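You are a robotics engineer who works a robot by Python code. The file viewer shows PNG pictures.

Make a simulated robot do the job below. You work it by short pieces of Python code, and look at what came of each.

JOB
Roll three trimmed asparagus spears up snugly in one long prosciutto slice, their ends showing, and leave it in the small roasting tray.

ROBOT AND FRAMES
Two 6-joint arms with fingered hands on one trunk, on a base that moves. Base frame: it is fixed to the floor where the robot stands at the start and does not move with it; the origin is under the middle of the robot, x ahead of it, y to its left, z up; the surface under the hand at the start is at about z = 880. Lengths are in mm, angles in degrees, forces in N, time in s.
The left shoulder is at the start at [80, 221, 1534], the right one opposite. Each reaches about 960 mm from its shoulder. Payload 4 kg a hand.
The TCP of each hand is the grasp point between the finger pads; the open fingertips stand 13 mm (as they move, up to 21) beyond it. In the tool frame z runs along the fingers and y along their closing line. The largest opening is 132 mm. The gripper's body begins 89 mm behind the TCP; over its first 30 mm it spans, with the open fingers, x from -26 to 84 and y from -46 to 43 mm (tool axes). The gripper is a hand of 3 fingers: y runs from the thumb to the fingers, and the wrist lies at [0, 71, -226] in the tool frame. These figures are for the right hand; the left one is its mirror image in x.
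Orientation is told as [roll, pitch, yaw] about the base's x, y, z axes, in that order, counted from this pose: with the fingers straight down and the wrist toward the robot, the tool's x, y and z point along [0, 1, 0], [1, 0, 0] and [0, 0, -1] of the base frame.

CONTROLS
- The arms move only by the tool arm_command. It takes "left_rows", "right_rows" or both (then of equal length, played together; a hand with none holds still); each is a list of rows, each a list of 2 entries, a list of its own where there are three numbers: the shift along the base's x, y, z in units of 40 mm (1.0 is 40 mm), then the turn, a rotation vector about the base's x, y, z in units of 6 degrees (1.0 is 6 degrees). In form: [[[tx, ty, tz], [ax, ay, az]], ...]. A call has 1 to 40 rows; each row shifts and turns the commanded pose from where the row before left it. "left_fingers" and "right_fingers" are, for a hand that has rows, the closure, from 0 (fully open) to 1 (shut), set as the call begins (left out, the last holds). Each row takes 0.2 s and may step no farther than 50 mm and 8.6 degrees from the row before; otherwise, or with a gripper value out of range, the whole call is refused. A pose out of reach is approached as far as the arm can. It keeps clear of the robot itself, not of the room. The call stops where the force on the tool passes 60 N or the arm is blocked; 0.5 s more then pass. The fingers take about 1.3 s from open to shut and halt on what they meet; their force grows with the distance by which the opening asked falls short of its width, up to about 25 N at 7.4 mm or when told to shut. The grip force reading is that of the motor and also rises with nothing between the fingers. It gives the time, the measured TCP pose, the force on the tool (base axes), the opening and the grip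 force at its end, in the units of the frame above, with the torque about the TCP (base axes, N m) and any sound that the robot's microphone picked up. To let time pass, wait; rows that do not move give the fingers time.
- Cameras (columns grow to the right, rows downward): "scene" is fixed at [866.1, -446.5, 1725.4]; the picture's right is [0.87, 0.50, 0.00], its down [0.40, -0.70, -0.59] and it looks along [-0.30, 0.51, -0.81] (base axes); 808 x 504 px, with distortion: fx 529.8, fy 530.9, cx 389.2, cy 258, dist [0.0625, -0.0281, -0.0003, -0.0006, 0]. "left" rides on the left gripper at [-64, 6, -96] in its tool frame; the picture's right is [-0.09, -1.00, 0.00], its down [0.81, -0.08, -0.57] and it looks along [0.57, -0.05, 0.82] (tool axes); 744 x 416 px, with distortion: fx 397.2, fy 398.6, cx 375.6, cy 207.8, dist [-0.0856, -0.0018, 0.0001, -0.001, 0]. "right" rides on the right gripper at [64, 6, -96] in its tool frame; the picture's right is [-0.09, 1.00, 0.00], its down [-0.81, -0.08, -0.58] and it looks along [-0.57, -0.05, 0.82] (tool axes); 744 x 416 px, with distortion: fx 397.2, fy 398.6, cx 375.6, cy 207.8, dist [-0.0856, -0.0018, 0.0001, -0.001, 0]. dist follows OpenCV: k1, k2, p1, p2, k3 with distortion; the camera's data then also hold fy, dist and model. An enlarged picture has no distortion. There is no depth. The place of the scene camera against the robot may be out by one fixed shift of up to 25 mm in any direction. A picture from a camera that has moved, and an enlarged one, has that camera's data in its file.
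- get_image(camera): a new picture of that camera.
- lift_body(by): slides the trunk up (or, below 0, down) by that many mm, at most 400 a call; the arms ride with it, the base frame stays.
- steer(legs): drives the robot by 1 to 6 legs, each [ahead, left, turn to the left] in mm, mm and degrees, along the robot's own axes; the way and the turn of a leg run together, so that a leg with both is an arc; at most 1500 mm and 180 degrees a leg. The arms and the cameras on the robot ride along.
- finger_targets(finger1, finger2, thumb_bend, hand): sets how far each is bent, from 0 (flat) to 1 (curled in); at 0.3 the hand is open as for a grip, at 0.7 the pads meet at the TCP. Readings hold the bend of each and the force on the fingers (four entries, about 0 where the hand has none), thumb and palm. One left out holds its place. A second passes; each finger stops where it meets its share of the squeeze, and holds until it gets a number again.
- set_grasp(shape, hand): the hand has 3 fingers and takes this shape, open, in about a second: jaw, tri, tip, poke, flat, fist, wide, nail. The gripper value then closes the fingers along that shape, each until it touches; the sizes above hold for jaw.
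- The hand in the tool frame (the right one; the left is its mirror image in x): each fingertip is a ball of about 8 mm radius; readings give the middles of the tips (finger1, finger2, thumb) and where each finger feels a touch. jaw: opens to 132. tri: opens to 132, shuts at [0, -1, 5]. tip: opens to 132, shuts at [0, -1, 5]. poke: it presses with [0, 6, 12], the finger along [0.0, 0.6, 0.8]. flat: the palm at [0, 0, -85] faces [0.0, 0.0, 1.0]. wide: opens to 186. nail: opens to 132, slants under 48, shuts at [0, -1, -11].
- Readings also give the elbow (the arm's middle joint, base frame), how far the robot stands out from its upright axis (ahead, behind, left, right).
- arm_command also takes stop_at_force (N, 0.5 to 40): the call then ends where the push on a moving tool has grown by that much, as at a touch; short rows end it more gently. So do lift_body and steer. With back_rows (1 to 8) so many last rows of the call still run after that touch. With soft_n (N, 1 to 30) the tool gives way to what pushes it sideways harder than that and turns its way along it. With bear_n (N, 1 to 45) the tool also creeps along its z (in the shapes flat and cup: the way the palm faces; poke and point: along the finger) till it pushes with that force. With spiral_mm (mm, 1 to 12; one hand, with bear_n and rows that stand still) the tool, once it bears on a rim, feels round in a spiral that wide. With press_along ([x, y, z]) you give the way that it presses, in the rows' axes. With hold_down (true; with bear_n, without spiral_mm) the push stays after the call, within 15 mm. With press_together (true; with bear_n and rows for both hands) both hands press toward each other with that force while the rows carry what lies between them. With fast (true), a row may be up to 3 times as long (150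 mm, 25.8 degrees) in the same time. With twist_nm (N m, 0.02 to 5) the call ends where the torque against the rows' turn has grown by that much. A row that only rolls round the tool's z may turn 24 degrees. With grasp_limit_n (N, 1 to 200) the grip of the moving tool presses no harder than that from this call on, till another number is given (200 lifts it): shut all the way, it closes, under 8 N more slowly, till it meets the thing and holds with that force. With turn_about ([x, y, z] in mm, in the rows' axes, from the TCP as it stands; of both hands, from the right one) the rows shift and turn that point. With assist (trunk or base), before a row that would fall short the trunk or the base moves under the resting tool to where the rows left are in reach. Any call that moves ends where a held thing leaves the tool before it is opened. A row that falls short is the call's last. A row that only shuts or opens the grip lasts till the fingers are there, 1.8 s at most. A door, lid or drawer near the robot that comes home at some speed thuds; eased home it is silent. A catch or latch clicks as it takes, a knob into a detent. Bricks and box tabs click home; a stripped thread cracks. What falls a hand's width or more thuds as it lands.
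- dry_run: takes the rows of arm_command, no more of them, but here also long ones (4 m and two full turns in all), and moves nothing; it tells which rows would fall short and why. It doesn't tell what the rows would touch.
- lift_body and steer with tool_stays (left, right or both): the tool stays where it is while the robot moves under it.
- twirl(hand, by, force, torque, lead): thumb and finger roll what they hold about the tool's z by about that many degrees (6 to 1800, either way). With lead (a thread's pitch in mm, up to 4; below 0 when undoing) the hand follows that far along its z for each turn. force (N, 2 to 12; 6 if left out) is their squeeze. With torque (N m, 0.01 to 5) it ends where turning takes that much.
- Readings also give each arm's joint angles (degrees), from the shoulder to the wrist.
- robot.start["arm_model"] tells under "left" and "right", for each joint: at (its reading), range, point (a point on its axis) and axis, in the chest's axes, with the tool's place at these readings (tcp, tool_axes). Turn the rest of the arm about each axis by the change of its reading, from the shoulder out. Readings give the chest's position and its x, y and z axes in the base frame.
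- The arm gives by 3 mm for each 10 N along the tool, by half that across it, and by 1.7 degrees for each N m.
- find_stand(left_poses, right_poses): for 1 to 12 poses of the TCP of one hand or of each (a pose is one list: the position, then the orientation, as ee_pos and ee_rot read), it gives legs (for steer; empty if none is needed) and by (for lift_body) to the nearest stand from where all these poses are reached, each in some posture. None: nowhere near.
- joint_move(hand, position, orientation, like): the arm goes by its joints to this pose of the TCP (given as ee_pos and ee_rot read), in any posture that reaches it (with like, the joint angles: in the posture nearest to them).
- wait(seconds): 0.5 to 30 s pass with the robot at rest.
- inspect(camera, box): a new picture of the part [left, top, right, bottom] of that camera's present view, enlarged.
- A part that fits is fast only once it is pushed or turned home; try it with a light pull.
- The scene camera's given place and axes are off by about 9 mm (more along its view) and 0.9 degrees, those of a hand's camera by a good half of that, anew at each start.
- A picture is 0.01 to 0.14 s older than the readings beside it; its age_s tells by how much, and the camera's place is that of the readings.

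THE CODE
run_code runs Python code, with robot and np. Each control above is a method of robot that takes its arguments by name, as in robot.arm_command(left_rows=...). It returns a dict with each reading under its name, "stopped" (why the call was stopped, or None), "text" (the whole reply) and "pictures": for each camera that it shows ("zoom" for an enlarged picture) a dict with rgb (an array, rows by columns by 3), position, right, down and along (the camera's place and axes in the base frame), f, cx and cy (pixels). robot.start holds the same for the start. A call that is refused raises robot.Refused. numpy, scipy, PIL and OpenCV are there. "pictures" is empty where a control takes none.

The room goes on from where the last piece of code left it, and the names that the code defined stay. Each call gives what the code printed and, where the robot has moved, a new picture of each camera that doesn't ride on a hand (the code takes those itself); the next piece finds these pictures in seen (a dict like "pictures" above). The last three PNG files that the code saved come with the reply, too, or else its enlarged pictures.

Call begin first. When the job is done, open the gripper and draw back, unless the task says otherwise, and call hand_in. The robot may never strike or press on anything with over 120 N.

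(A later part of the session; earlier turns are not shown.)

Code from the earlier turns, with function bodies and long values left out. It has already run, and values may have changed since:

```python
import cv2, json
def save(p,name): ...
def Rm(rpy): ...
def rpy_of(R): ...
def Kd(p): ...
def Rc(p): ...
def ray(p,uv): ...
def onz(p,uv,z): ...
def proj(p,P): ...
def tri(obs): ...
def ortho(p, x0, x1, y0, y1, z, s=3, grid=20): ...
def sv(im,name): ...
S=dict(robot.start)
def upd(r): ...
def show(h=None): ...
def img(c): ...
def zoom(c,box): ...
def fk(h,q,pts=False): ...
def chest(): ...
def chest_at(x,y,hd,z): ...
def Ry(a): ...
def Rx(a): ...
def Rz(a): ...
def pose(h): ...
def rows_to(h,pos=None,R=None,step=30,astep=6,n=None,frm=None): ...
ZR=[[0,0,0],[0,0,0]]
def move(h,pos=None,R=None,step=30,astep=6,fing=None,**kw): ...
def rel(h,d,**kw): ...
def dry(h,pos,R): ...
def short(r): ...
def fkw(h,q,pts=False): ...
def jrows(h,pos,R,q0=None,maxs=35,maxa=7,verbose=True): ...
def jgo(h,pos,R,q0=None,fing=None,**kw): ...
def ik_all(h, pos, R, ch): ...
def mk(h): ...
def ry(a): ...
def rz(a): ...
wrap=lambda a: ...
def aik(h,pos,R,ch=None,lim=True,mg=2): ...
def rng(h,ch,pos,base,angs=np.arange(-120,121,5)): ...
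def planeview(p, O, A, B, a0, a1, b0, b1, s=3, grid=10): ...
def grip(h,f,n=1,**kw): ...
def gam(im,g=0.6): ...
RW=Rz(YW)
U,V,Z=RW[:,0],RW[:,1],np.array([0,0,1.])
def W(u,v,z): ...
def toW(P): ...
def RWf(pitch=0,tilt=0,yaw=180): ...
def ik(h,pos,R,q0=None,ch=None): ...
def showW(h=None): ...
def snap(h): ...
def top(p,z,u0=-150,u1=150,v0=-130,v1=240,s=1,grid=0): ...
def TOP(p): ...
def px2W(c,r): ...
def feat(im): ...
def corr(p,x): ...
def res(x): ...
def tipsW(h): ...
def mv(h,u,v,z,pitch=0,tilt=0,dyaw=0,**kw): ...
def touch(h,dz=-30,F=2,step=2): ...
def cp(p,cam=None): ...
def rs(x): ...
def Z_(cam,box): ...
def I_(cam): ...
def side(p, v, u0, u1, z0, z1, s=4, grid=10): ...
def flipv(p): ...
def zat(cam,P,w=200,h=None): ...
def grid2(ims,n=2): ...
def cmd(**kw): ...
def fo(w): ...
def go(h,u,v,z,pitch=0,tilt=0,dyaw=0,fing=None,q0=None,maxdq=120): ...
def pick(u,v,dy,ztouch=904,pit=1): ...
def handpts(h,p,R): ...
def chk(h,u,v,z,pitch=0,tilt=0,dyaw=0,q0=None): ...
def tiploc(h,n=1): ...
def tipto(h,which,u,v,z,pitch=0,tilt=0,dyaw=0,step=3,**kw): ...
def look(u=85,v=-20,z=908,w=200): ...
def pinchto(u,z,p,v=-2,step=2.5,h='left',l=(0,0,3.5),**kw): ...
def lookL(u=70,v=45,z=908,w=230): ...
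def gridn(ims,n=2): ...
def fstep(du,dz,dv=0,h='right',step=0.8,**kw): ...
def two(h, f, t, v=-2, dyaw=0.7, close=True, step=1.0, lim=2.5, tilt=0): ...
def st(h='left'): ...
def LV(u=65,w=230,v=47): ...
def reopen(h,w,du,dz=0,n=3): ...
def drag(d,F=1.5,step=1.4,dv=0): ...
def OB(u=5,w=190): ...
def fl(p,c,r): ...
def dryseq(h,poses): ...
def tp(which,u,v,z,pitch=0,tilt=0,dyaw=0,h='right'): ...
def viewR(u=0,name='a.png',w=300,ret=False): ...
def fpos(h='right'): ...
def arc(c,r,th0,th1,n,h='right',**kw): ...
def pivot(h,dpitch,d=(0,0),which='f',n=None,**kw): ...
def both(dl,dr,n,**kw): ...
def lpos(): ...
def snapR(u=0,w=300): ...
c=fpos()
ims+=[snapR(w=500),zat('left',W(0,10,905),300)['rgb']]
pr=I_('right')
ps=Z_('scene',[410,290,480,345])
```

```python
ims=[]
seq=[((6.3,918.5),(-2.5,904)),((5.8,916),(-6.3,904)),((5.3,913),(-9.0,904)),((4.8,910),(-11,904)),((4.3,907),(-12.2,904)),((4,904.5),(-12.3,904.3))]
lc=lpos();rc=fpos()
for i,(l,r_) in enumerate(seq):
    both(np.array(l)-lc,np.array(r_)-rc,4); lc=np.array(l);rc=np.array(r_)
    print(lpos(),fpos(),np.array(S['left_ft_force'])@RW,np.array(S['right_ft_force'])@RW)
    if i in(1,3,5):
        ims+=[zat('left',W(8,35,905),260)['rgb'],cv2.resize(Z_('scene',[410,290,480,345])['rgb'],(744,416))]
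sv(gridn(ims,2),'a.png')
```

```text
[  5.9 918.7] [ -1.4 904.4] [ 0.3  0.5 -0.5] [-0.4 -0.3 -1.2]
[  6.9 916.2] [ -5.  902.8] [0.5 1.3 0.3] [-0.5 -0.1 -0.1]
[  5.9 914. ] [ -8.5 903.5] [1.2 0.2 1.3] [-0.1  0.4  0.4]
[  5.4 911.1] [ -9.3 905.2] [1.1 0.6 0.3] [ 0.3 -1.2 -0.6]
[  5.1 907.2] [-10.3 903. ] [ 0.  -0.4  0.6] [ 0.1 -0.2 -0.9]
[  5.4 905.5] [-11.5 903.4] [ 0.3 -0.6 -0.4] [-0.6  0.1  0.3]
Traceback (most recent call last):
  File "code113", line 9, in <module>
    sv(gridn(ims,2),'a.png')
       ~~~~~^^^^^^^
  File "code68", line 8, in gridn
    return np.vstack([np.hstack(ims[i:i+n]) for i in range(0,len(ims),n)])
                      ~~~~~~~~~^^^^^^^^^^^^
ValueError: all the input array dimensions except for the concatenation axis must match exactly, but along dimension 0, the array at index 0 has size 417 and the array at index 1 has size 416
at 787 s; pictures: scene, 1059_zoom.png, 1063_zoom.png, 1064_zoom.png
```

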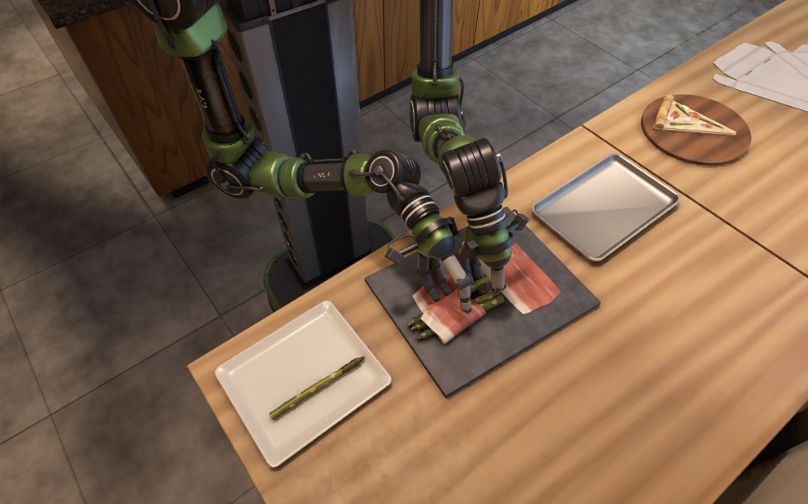

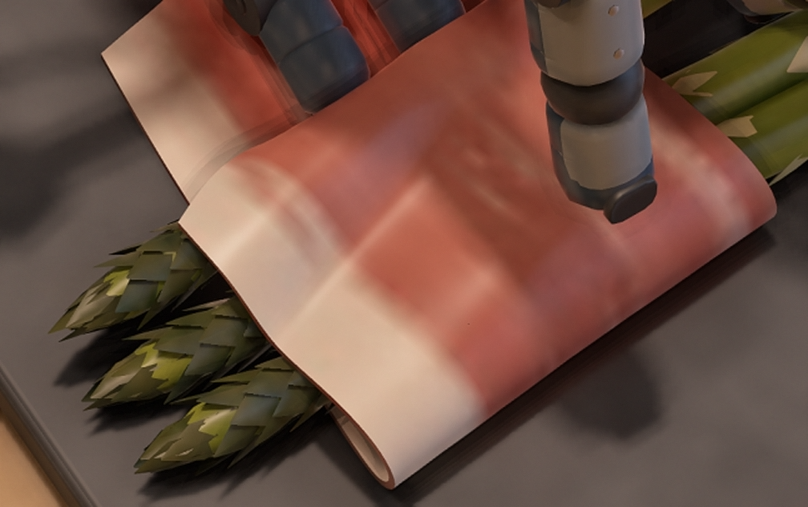

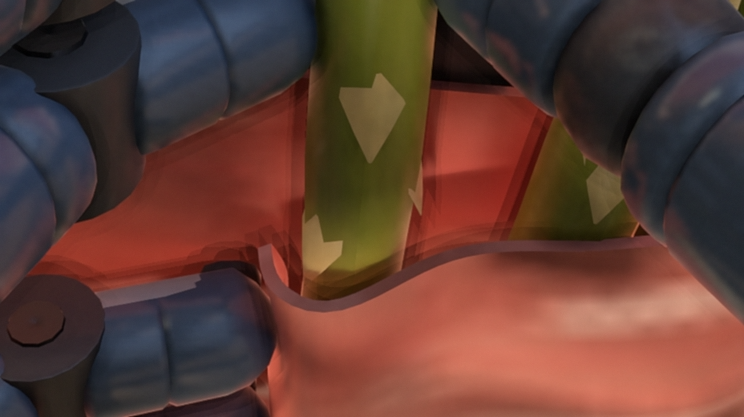

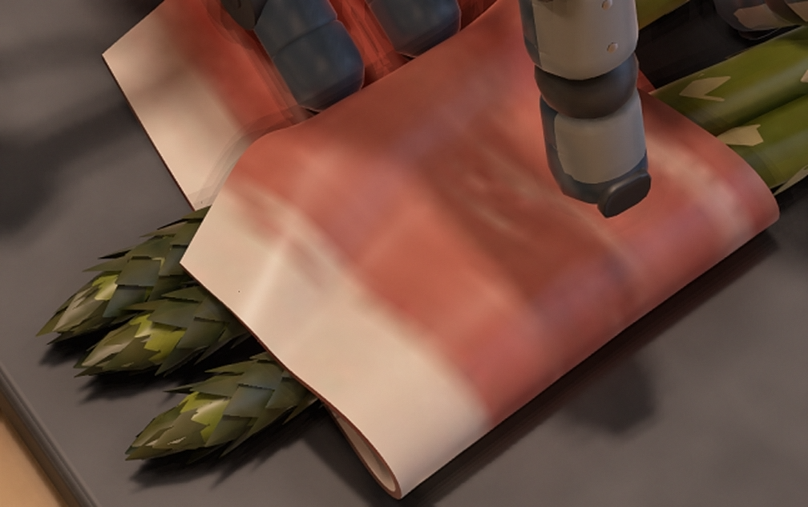

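```python
def gridn(ims,n=2):
    ims=[cv2.resize(np.asarray(i).astype(np.uint8),(744,416)) for i in ims]
    while len(ims)%n: ims.append(np.zeros_like(ims[0]))
    return np.vstack([np.hstack(ims[i:i+n]) for i in range(0,len(ims),n)])
sv(gridn(ims,2),'a.png')
sv(gridn([flipv(I_('right')),I_('left')['rgb']],2),'c.png')
ps=Z_('scene',[380,250,540,380]); sv(ps['rgb'],'b.png')
```

```text
at 787 s; pictures: a.png, c.png, b.png
```

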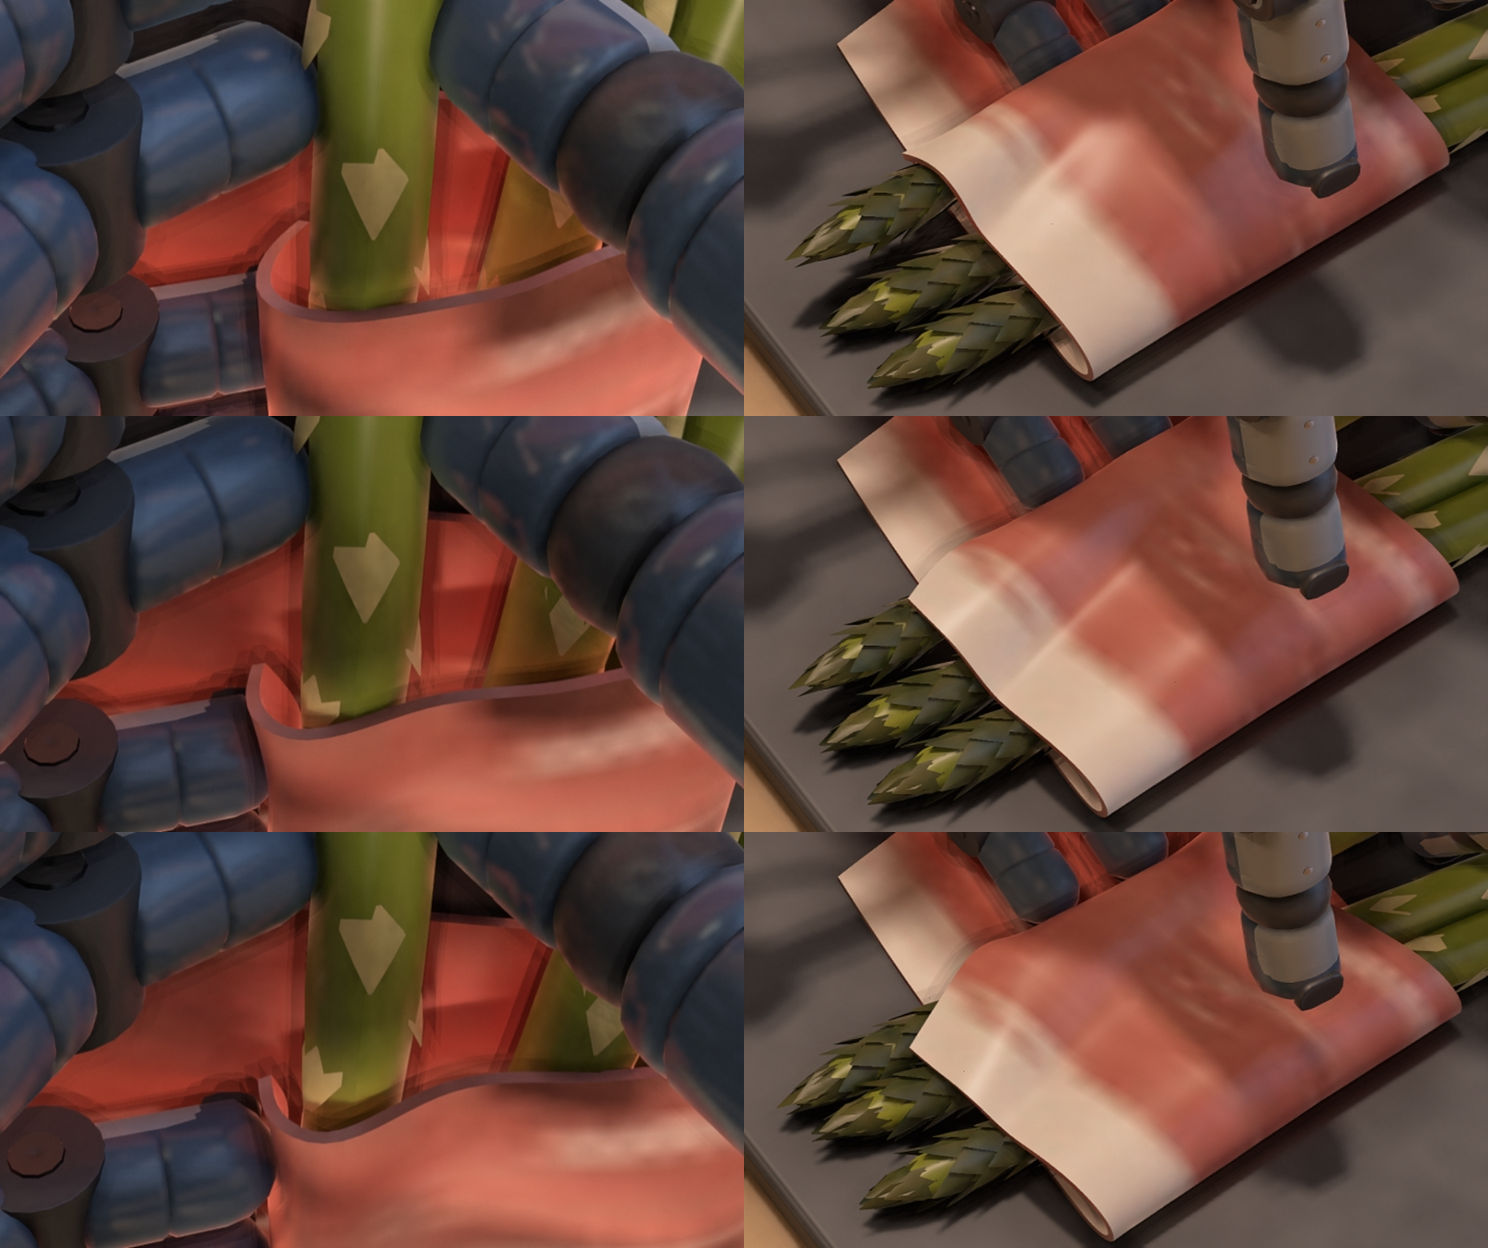

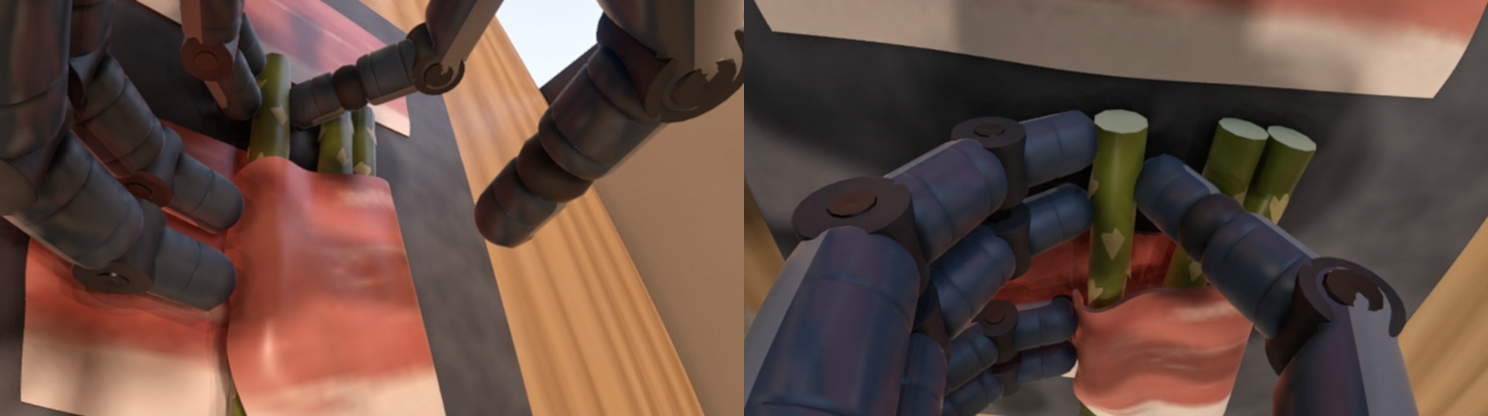

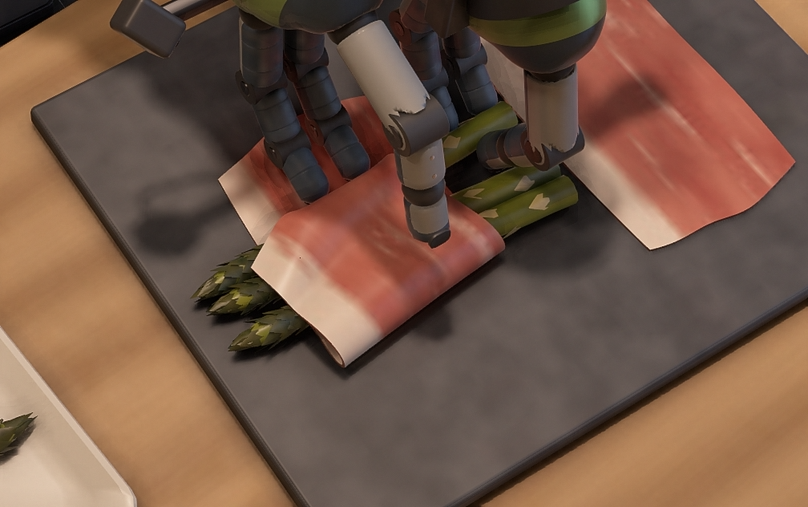

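```python
ps=Z_('scene',[390,260,520,365])
sv(top(ps,910,-60,85,-105,105,s=4,grid=10),'a.png')
pl=I_('left'); sv(top(pl,909,-60,85,-105,105,s=4,grid=10),'b.png')
st('left');st('right')
```

```text
left thumb [ 18.4  68.4 905.8] fing [ -7.6  68.4 905.2] w 7.4 gf 6.5 F [ 0.3 -0.6 -0.4] ff [3.8, 2.6, 6.9]
right thumb [ 52.3  -2.9 954.6] fing [-11.5  -3.3 903.4] w 64.3 gf 0.1 F [-0.6  0.1  0.3] ff [0.0, 0.0, 0.0]
at 787 s; pictures: a.png, b.png
```

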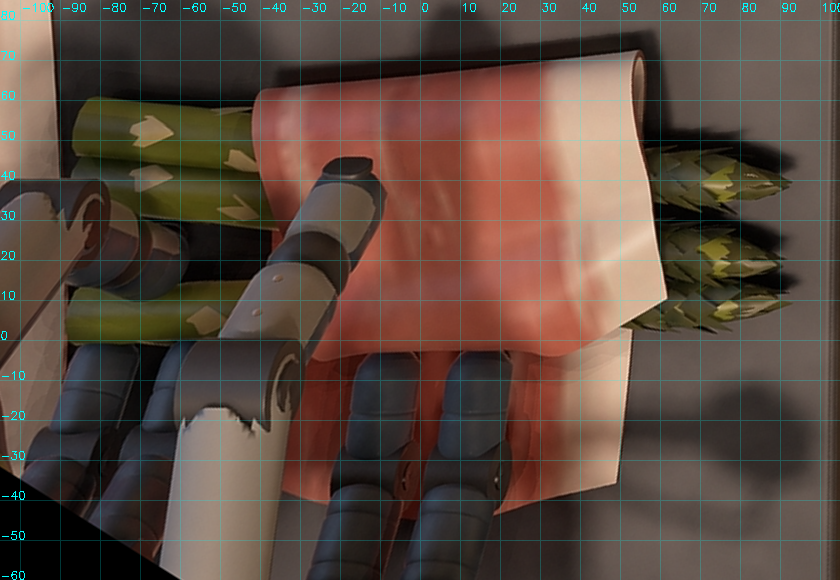

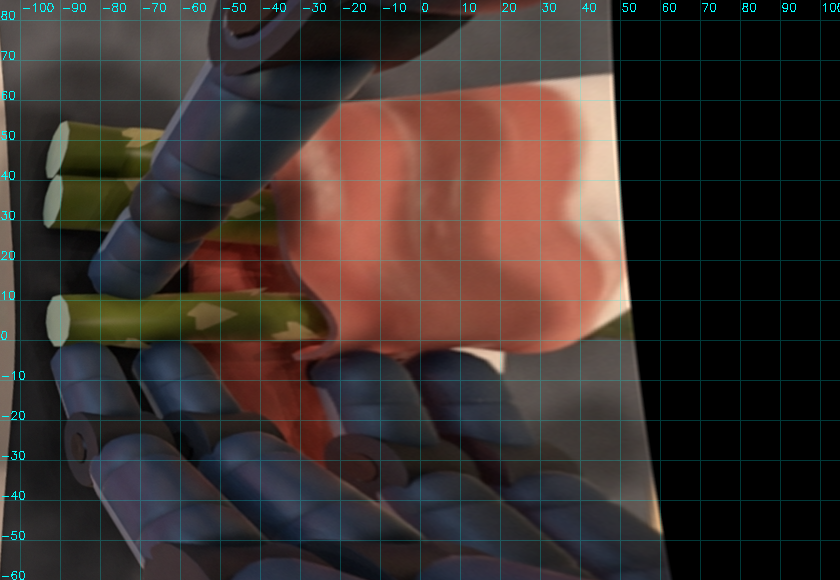

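```python
rel('left',[0,0,-1.8],step=1)
fstep(-5,2,step=2); fstep(0,14,dv=-15,step=3)
c=fpos(); fstep(-1-c[0],920-c[1],step=2)
touch('right',-10,1.5,1); st('right'); st('left')
r=robot.wait(seconds=0.6); upd(r); print(np.array(S['right_mean force'])@RW)
sv(gridn([flipv(I_('right')),I_('left')['rgb']],2),'c.png')
```

```text
fing [-14.2  -2.8 907.1] F [-0.7 -0.6  0.4] ff [0.1, 0.0]
fing [-16.2 -17.8 919.5] F [-0.2  0.4  0.1] ff [0.1, 0.1]
fing [  0.3 -18.6 921.7] F [-0.4 -1.2  0. ] ff [0.1, 0.1]
NOTE: ["stopped in row 8 (right hand): the force on the tool changed by as much as was asked; the commanded pose now lies on the row's line, as far along as the tool go"]
right thumb [ 64.3 -17.7 967.4] fing [  2.  -17.7 916.6] w 63.7 gf 0.0 F [ 0.1 -0.4  1.4] ff [0.0, 0.0, 0.0]
left thumb [ 17.7  67.6 902.7] fing [ -8.3  67.6 902.1] w 7.4 gf 7.2 F [0.6 0.2 0. ] ff [3.8, 2.9, 6.8]
[-0.2 -0.   0.8]
at 795 s; pictures: scene, c.png
```

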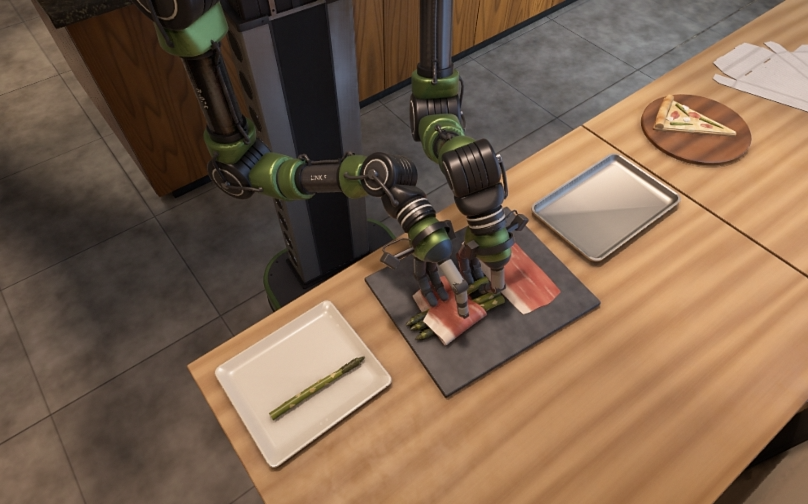

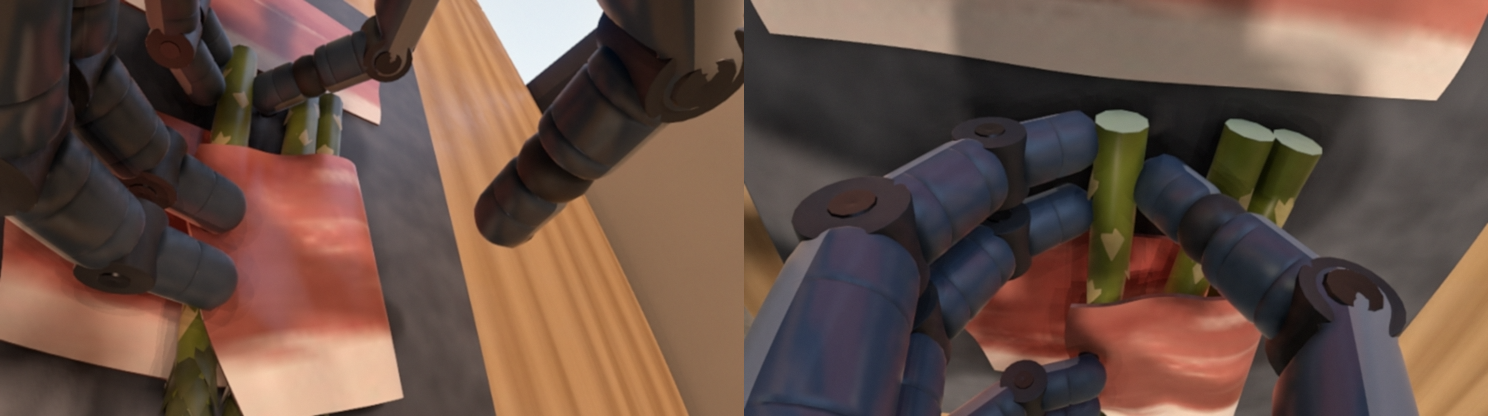

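```python
def arcv(c,r,th0,th1,n,dv=0,h='right',**kw):
    cur=fpos(h); rows=[]
    for th in np.linspace(th0,th1,n+1)[1:]:
        q=np.array([c[0]-r*np.sin(np.radians(th)),c[1]+r*np.cos(np.radians(th))]); d=q-cur; cur=q
        rows.append([list((U*d[0]+Z*d[1]+V*dv/n)/40),[0,0,0]])
    r_=cmd(**{h+'_rows':rows+[ZR]*3},**kw); print('f',fpos(h),'F',np.array(S[h+'_mean force'])@RW,'ff',S[h+'_finger forces'][:2]); return r_
def TV(name=None,u0=-60,u1=85):
    ps=Z_('scene',[390,260,520,365]); im=top(ps,910,u0,u1,-105,105,s=4,grid=10)
    if name: sv(im,name)
    return im
arcv((4.5,901.5),14.7,10,45,12,dv=12)
TV('a.png')
sv(gridn([flipv(I_('right')),I_('left')['rgb']],2),'c.png')
```

```text
f [ -7.1 911.8] F [-1.2 -0.4  2.3] ff [0.1, 0.1]
at 799 s; pictures: scene, a.png, c.png
```

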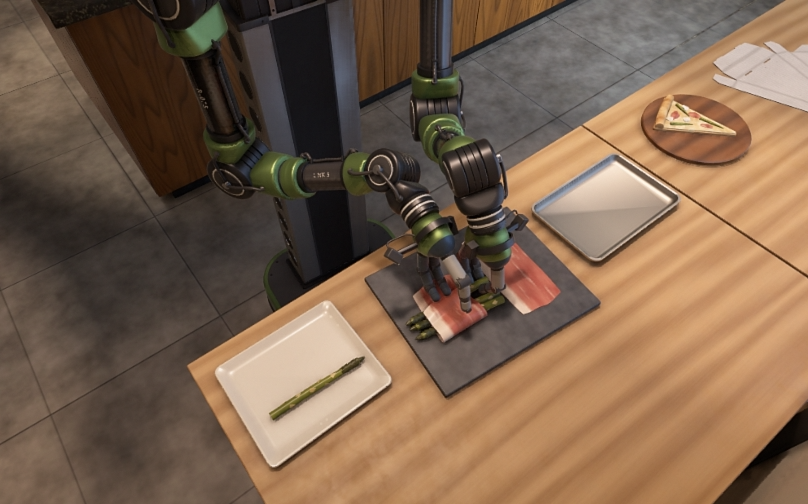

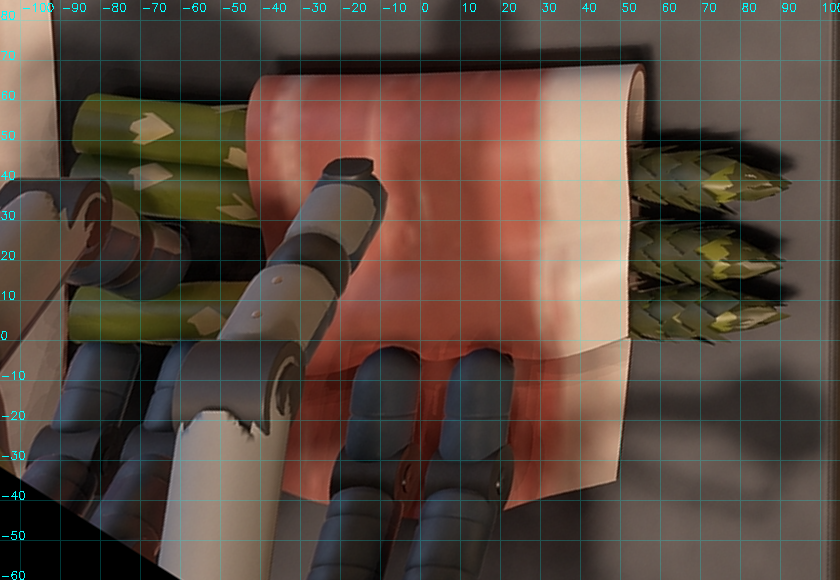

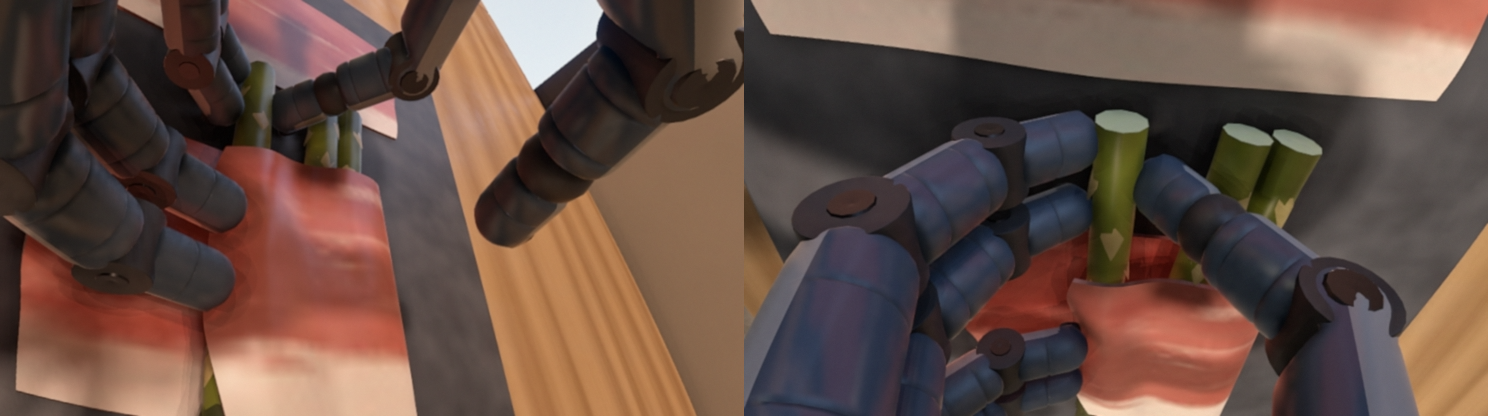

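```python
def bothv(dl,dr,n,dvr=0,dvl=0,**kw):
    f=lambda d,dv:[[list((U*d[0]+Z*d[1]+V*dv)/n/40),[0,0,0]]]*n
    return cmd(left_rows=f(dl,dvl),right_rows=f(dr,dvr),**kw)
def orbit(Fpath,zb,r,dv=0,off=(-0.3,-0.8),n=3):
    # Fpath: list of (u,z) for left grip centre; ball at height zb[i], distance r from spear
    lc=lpos();rc=fpos();L=[];Rr=[]
    for (u,z),b in zip(Fpath,zb):
        Fc=np.array([u+off[0],z+off[1]]);dz=b-Fc[1]
        q=np.array([Fc[0]-np.sqrt(max(r*r-dz*dz,0)),b])
        dl=np.array([u,z])-lc;dr=q-rc;lc=np.array([u,z]);rc=q
        L+=[[list((U*dl[0]+Z*dl[1])/n/40),[0,0,0]]]*n
        Rr+=[[list((U*dr[0]+Z*dr[1]+V*dv/len(zb))/n/40),[0,0,0]]]*n
    cmd(left_rows=L,right_rows=Rr)
    l=lpos();f=fpos();d=f-l-np.array(off)
    print('F',l,'ball',f,'r %.1f th %.0f'%(np.linalg.norm(d),np.degrees(np.arctan2(-d[0],d[1]))),np.array(S['right_ft_force'])@RW,S['left_finger forces'][:2])
def tri3():
    return [zat('left',W(8,30,905),300)['rgb'],Z_('scene',[405,285,485,345])['rgb']]
print(lpos(),fpos())
orbit([(4.7,904),(4.7,906),(4.7,908),(4.7,910.5)],[911.5]*4,14.7,dv=4)
ims=tri3()
orbit([(4.7,913),(4.7,915),(4.7,917),(4.7,919),(4.7,921),(4.7,922.5)],[911.5]*6,14.7,dv=0)
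ims+=tri3()
sv(gridn(ims,2),'a.png'); TV('b.png')
```

```text
[  4.7 902.5] [ -7.1 911.8]
F [  5.6 909.5] ball [-10.2 911.3] r 15.7 th 80 [-0.2  0.8 -0.3] [4.6, 2.3]
F [  3.5 923.8] ball [ -5.2 912. ] r 13.8 th 143 [-0.6 -0.3 -0.5] [4.7, 2.1]
at 807 s; pictures: scene, a.png, b.png
```

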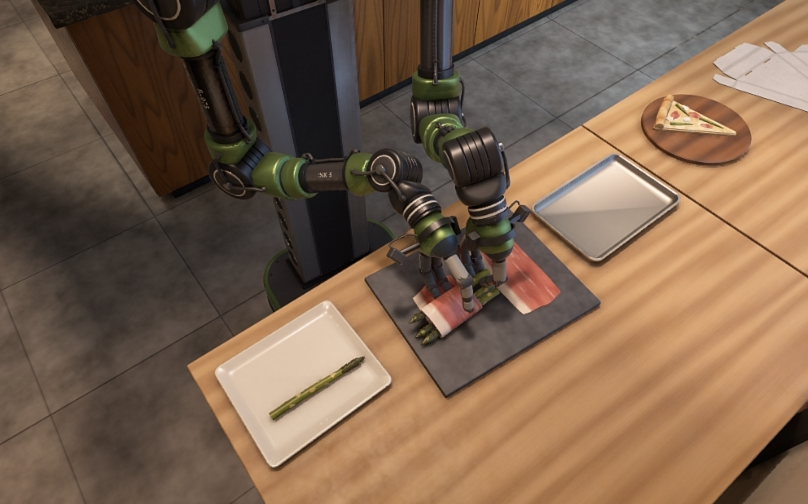

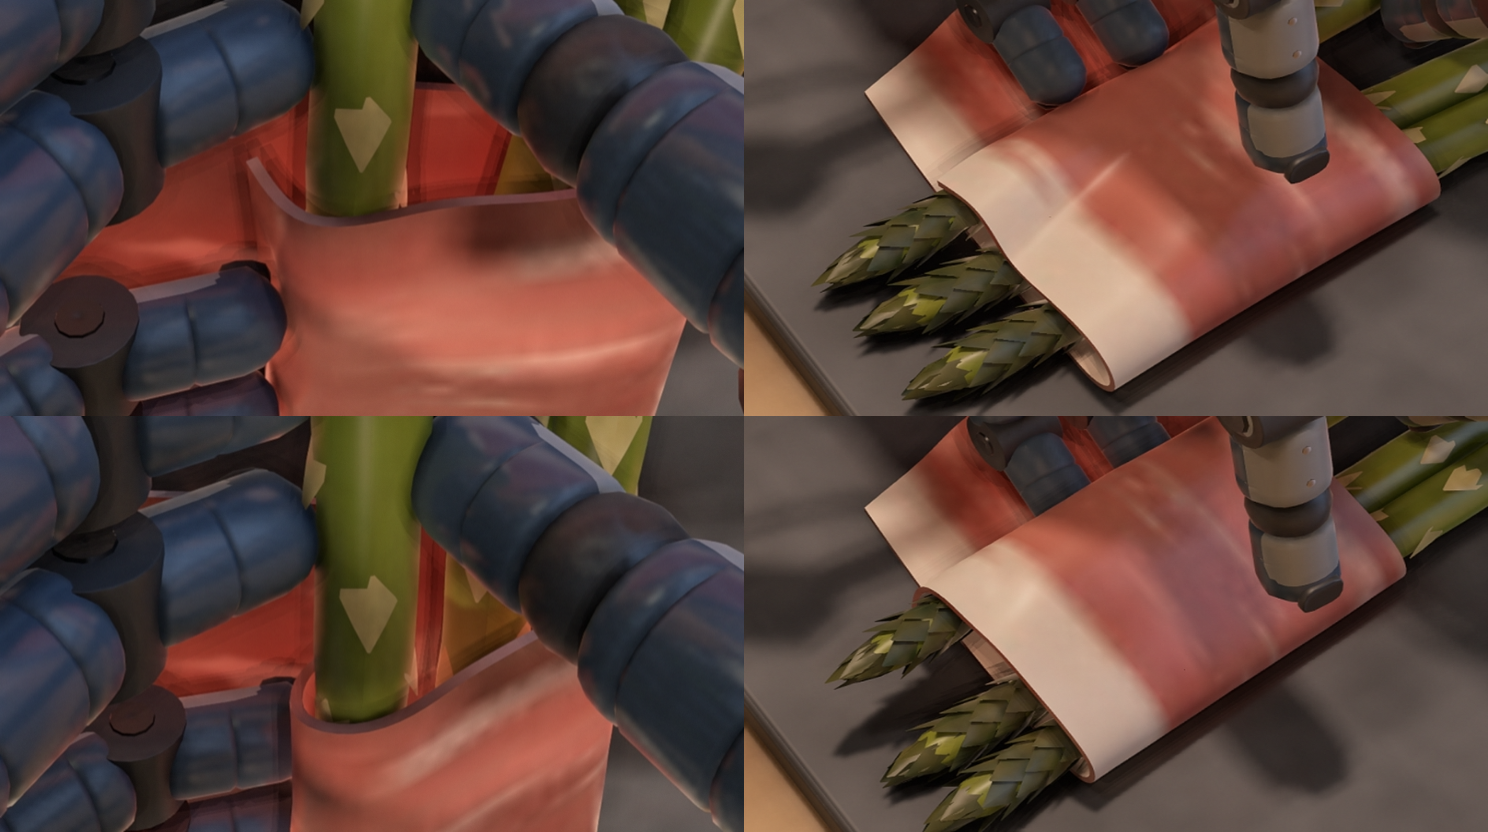

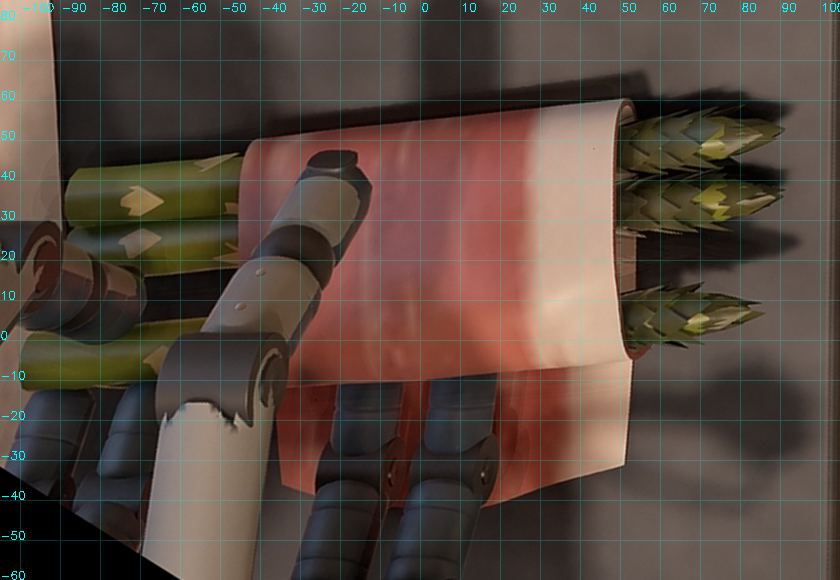

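```python
both((0,-1.5),(0,-1.5),2)
fstep(-5,-6,step=0.8)
ims=tri3()
fstep(-8,0,step=0.8)
ims+=tri3()
sv(gridn(ims,2),'a.png'); sv(flipv(I_('right')),'b.png')
```

```text
fing [-10.1  -2.7 904.8] F [-0.3  0.1 -0.2] ff [0.0, 0.0]
fing [-18.1  -2.4 903.6] F [0.3 0.1 0. ] ff [0.0, 0.1]
at 812 s; pictures: scene, a.png, b.png
```

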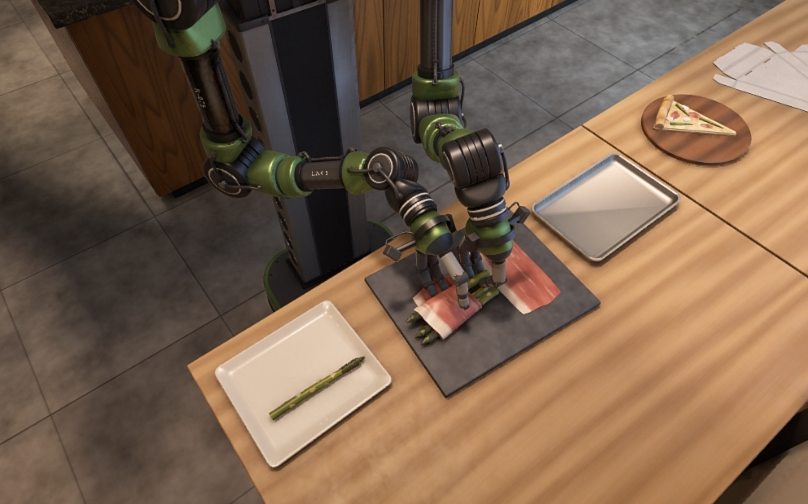

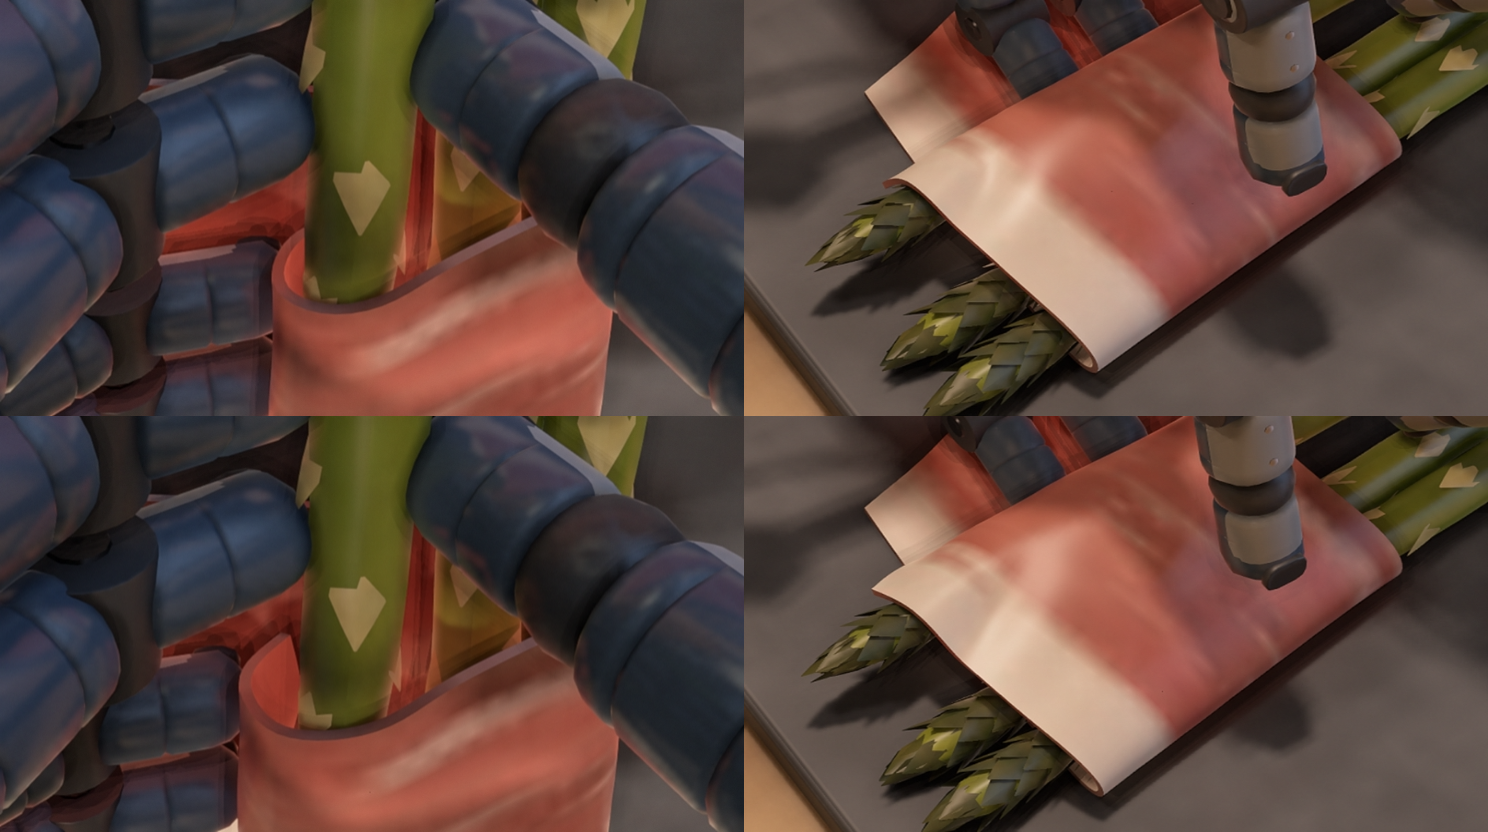

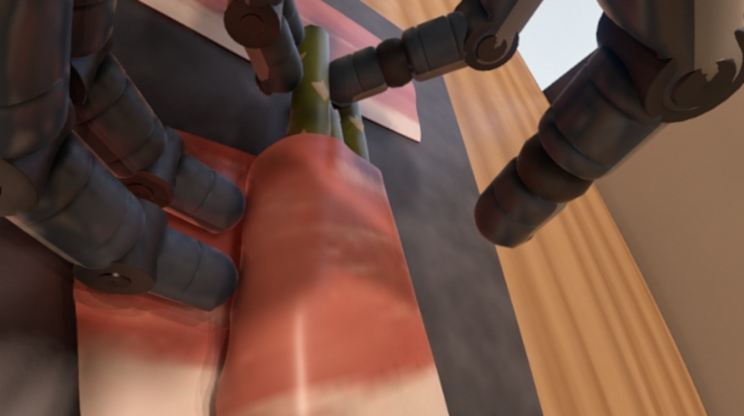

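```python
fstep(-15,6,step=3); fstep(-10,25,step=6)
sv(flipv(I_('right')),'b.png')
mv('right',-40,-70,975,-30,18,-5,step=14,astep=4)
mv('right',-5,-118,946,-5,28,-12,step=14,astep=4)
a=look(10,-20,908,330); sv(a,'a.png')
p=zat('right',W(5,-50,908),280)
sv(side(p,-50,-45,65,880,940,s=7,grid=5),'c.png'); TV('b.png')
```

```text
fing [-33.7  -2.9 910.8] F [0.2 0.5 0.1] ff [0.1, 0.1]
fing [-42.   -1.6 934.4] F [ 0.1 -0.3  0.3] ff [0.0, 0.0]
at 819 s; pictures: scene, a.png, c.png, b.png
```

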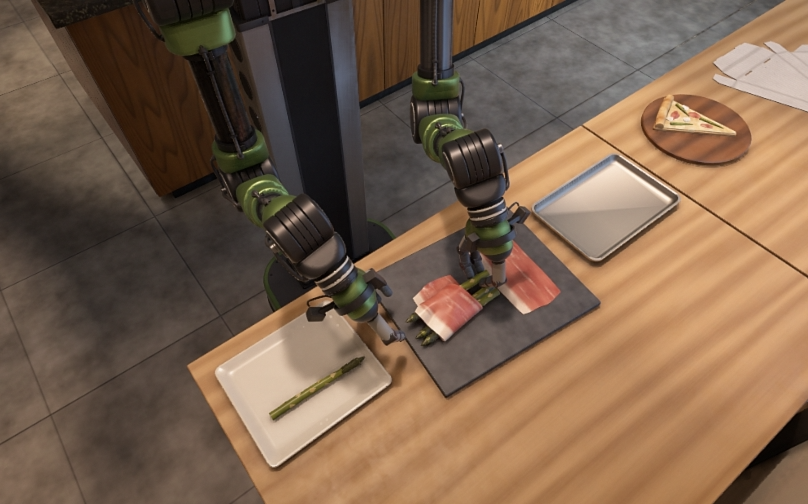

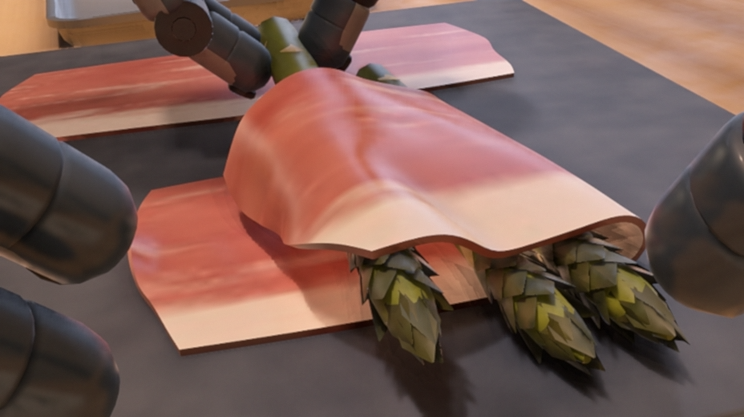

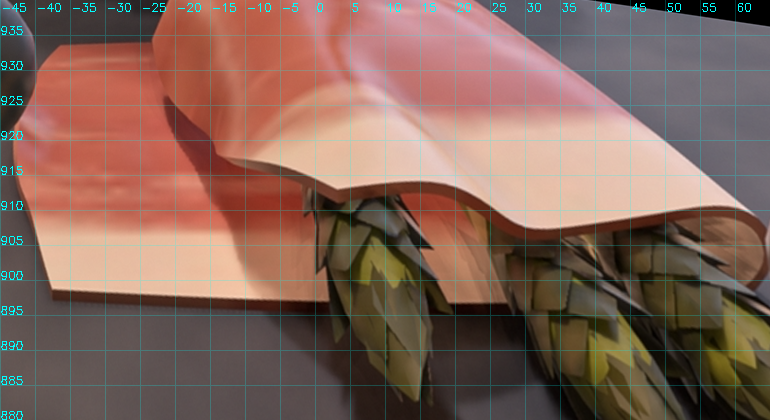

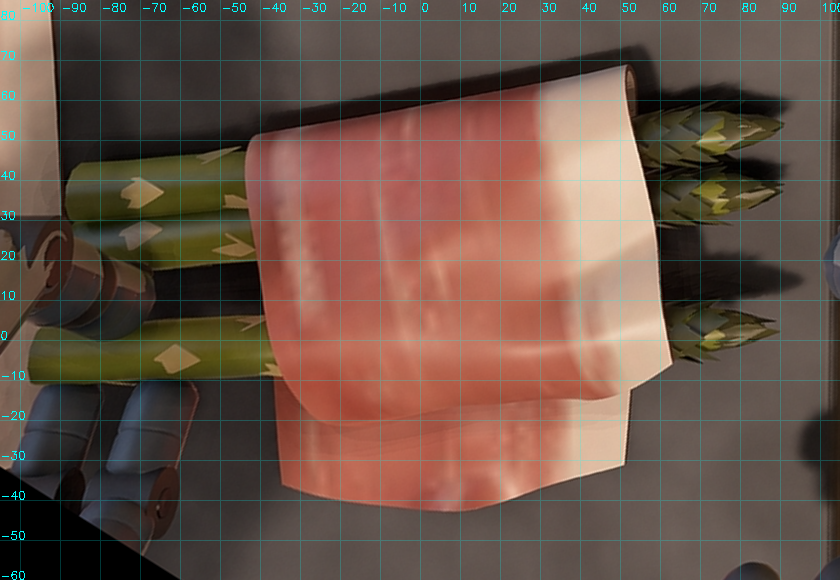

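```python
showW('left')
c=toW(pose('left')[0]); mv('left',c[0]-2,68,c[2]-2,0,-3.5,0,step=0.8,astep=0.6); st('left')
ps=Z_('scene',[395,290,465,345]); pr=zat('right',W(10,-60,905),300)
sv(ps['rgb'],'a.png'); sv(flipv(pr),'b.png')
```

```text
left W [  0.9  68.6 927.5] pitch,tilt,dyaw [-0.4 -0.7  0.1] F [-0.4 -0.1 -1.1] w 7.7 gf 6.8 ff [4.4, 3.2, 0.1, 0.1, 7.5, 0.0] J [ -26.    10.7  115.4  -16.   -88.4 -158.8]
left thumb [ 14.9  68.4 920. ] fing [-11.   68.2 919.5] w 7.7 gf 6.8 F [-0.3 -0.6 -0.6] ff [4.3, 3.1, 7.4]
at 820 s; pictures: scene, a.png, b.png
```

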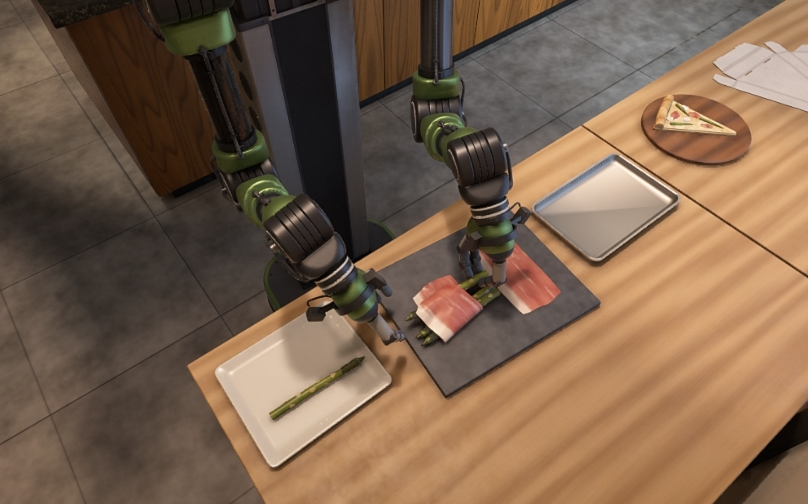

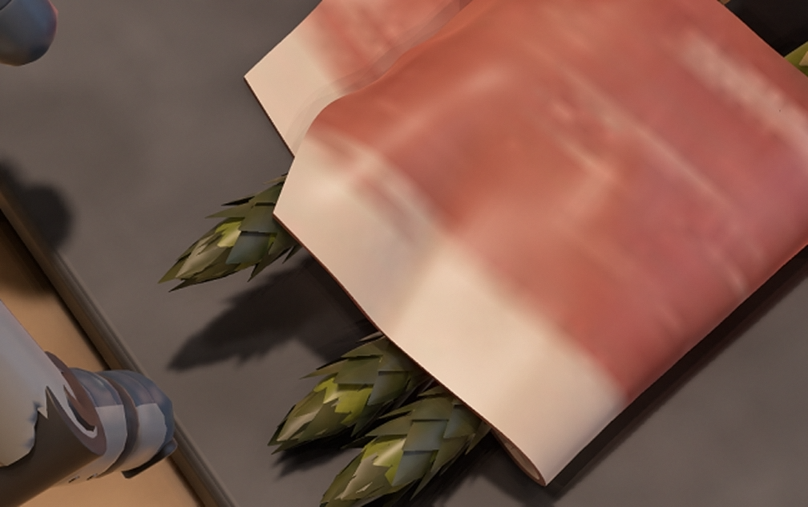

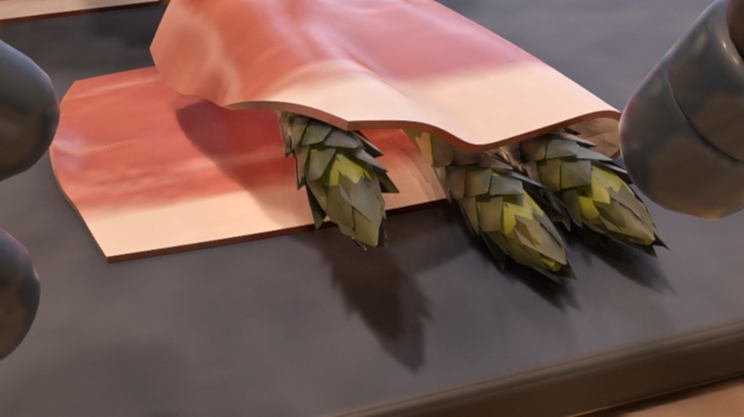

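```python
def T2(name,a,b,p1=None,p2=None):
    t=tri([(ps,a),(pr,fl(pr,*b))]); print(name,toW(t[0]),round(t[1][0],1))
T2('Ftip',(165,279),(372,243)); T2('Mtip',(272,443),(566,272)); T2('corner',(274,213),(349,124)); T2('tail',(245,77),(109,260))
```

```text
Ftip [  2.2 -90.4 918.1] 0.2
Mtip [ 34.8 -87.6 902.9] 0.1
corner [  5.1 -68.4 926.3] 0.2
tail [-37.7 -45.7 895.1] 0.3
at 820 s; pictures: none, as the robot has not moved
```

```python
mv('left',-8,68,918,0,-2.5,5,step=1.2,astep=0.8)
im1=look(10,-20,908,330)
mv('left',-8.5,68,908.5,0,-1.5,5,step=1.2,astep=0.8); st('left')
sv(gridn([im1,look(10,-20,908,330),I_('left')['rgb']],2),'a.png'); TV('b.png')
```

```text
left thumb [  4.4  68.6 901.9] fing [-21.4  66.  901.8] w 8.1 gf 6.8 F [-0.3 -0.7  1.2] ff [4.1, 3.7, 8.6]
at 826 s; pictures: scene, a.png, b.png
```

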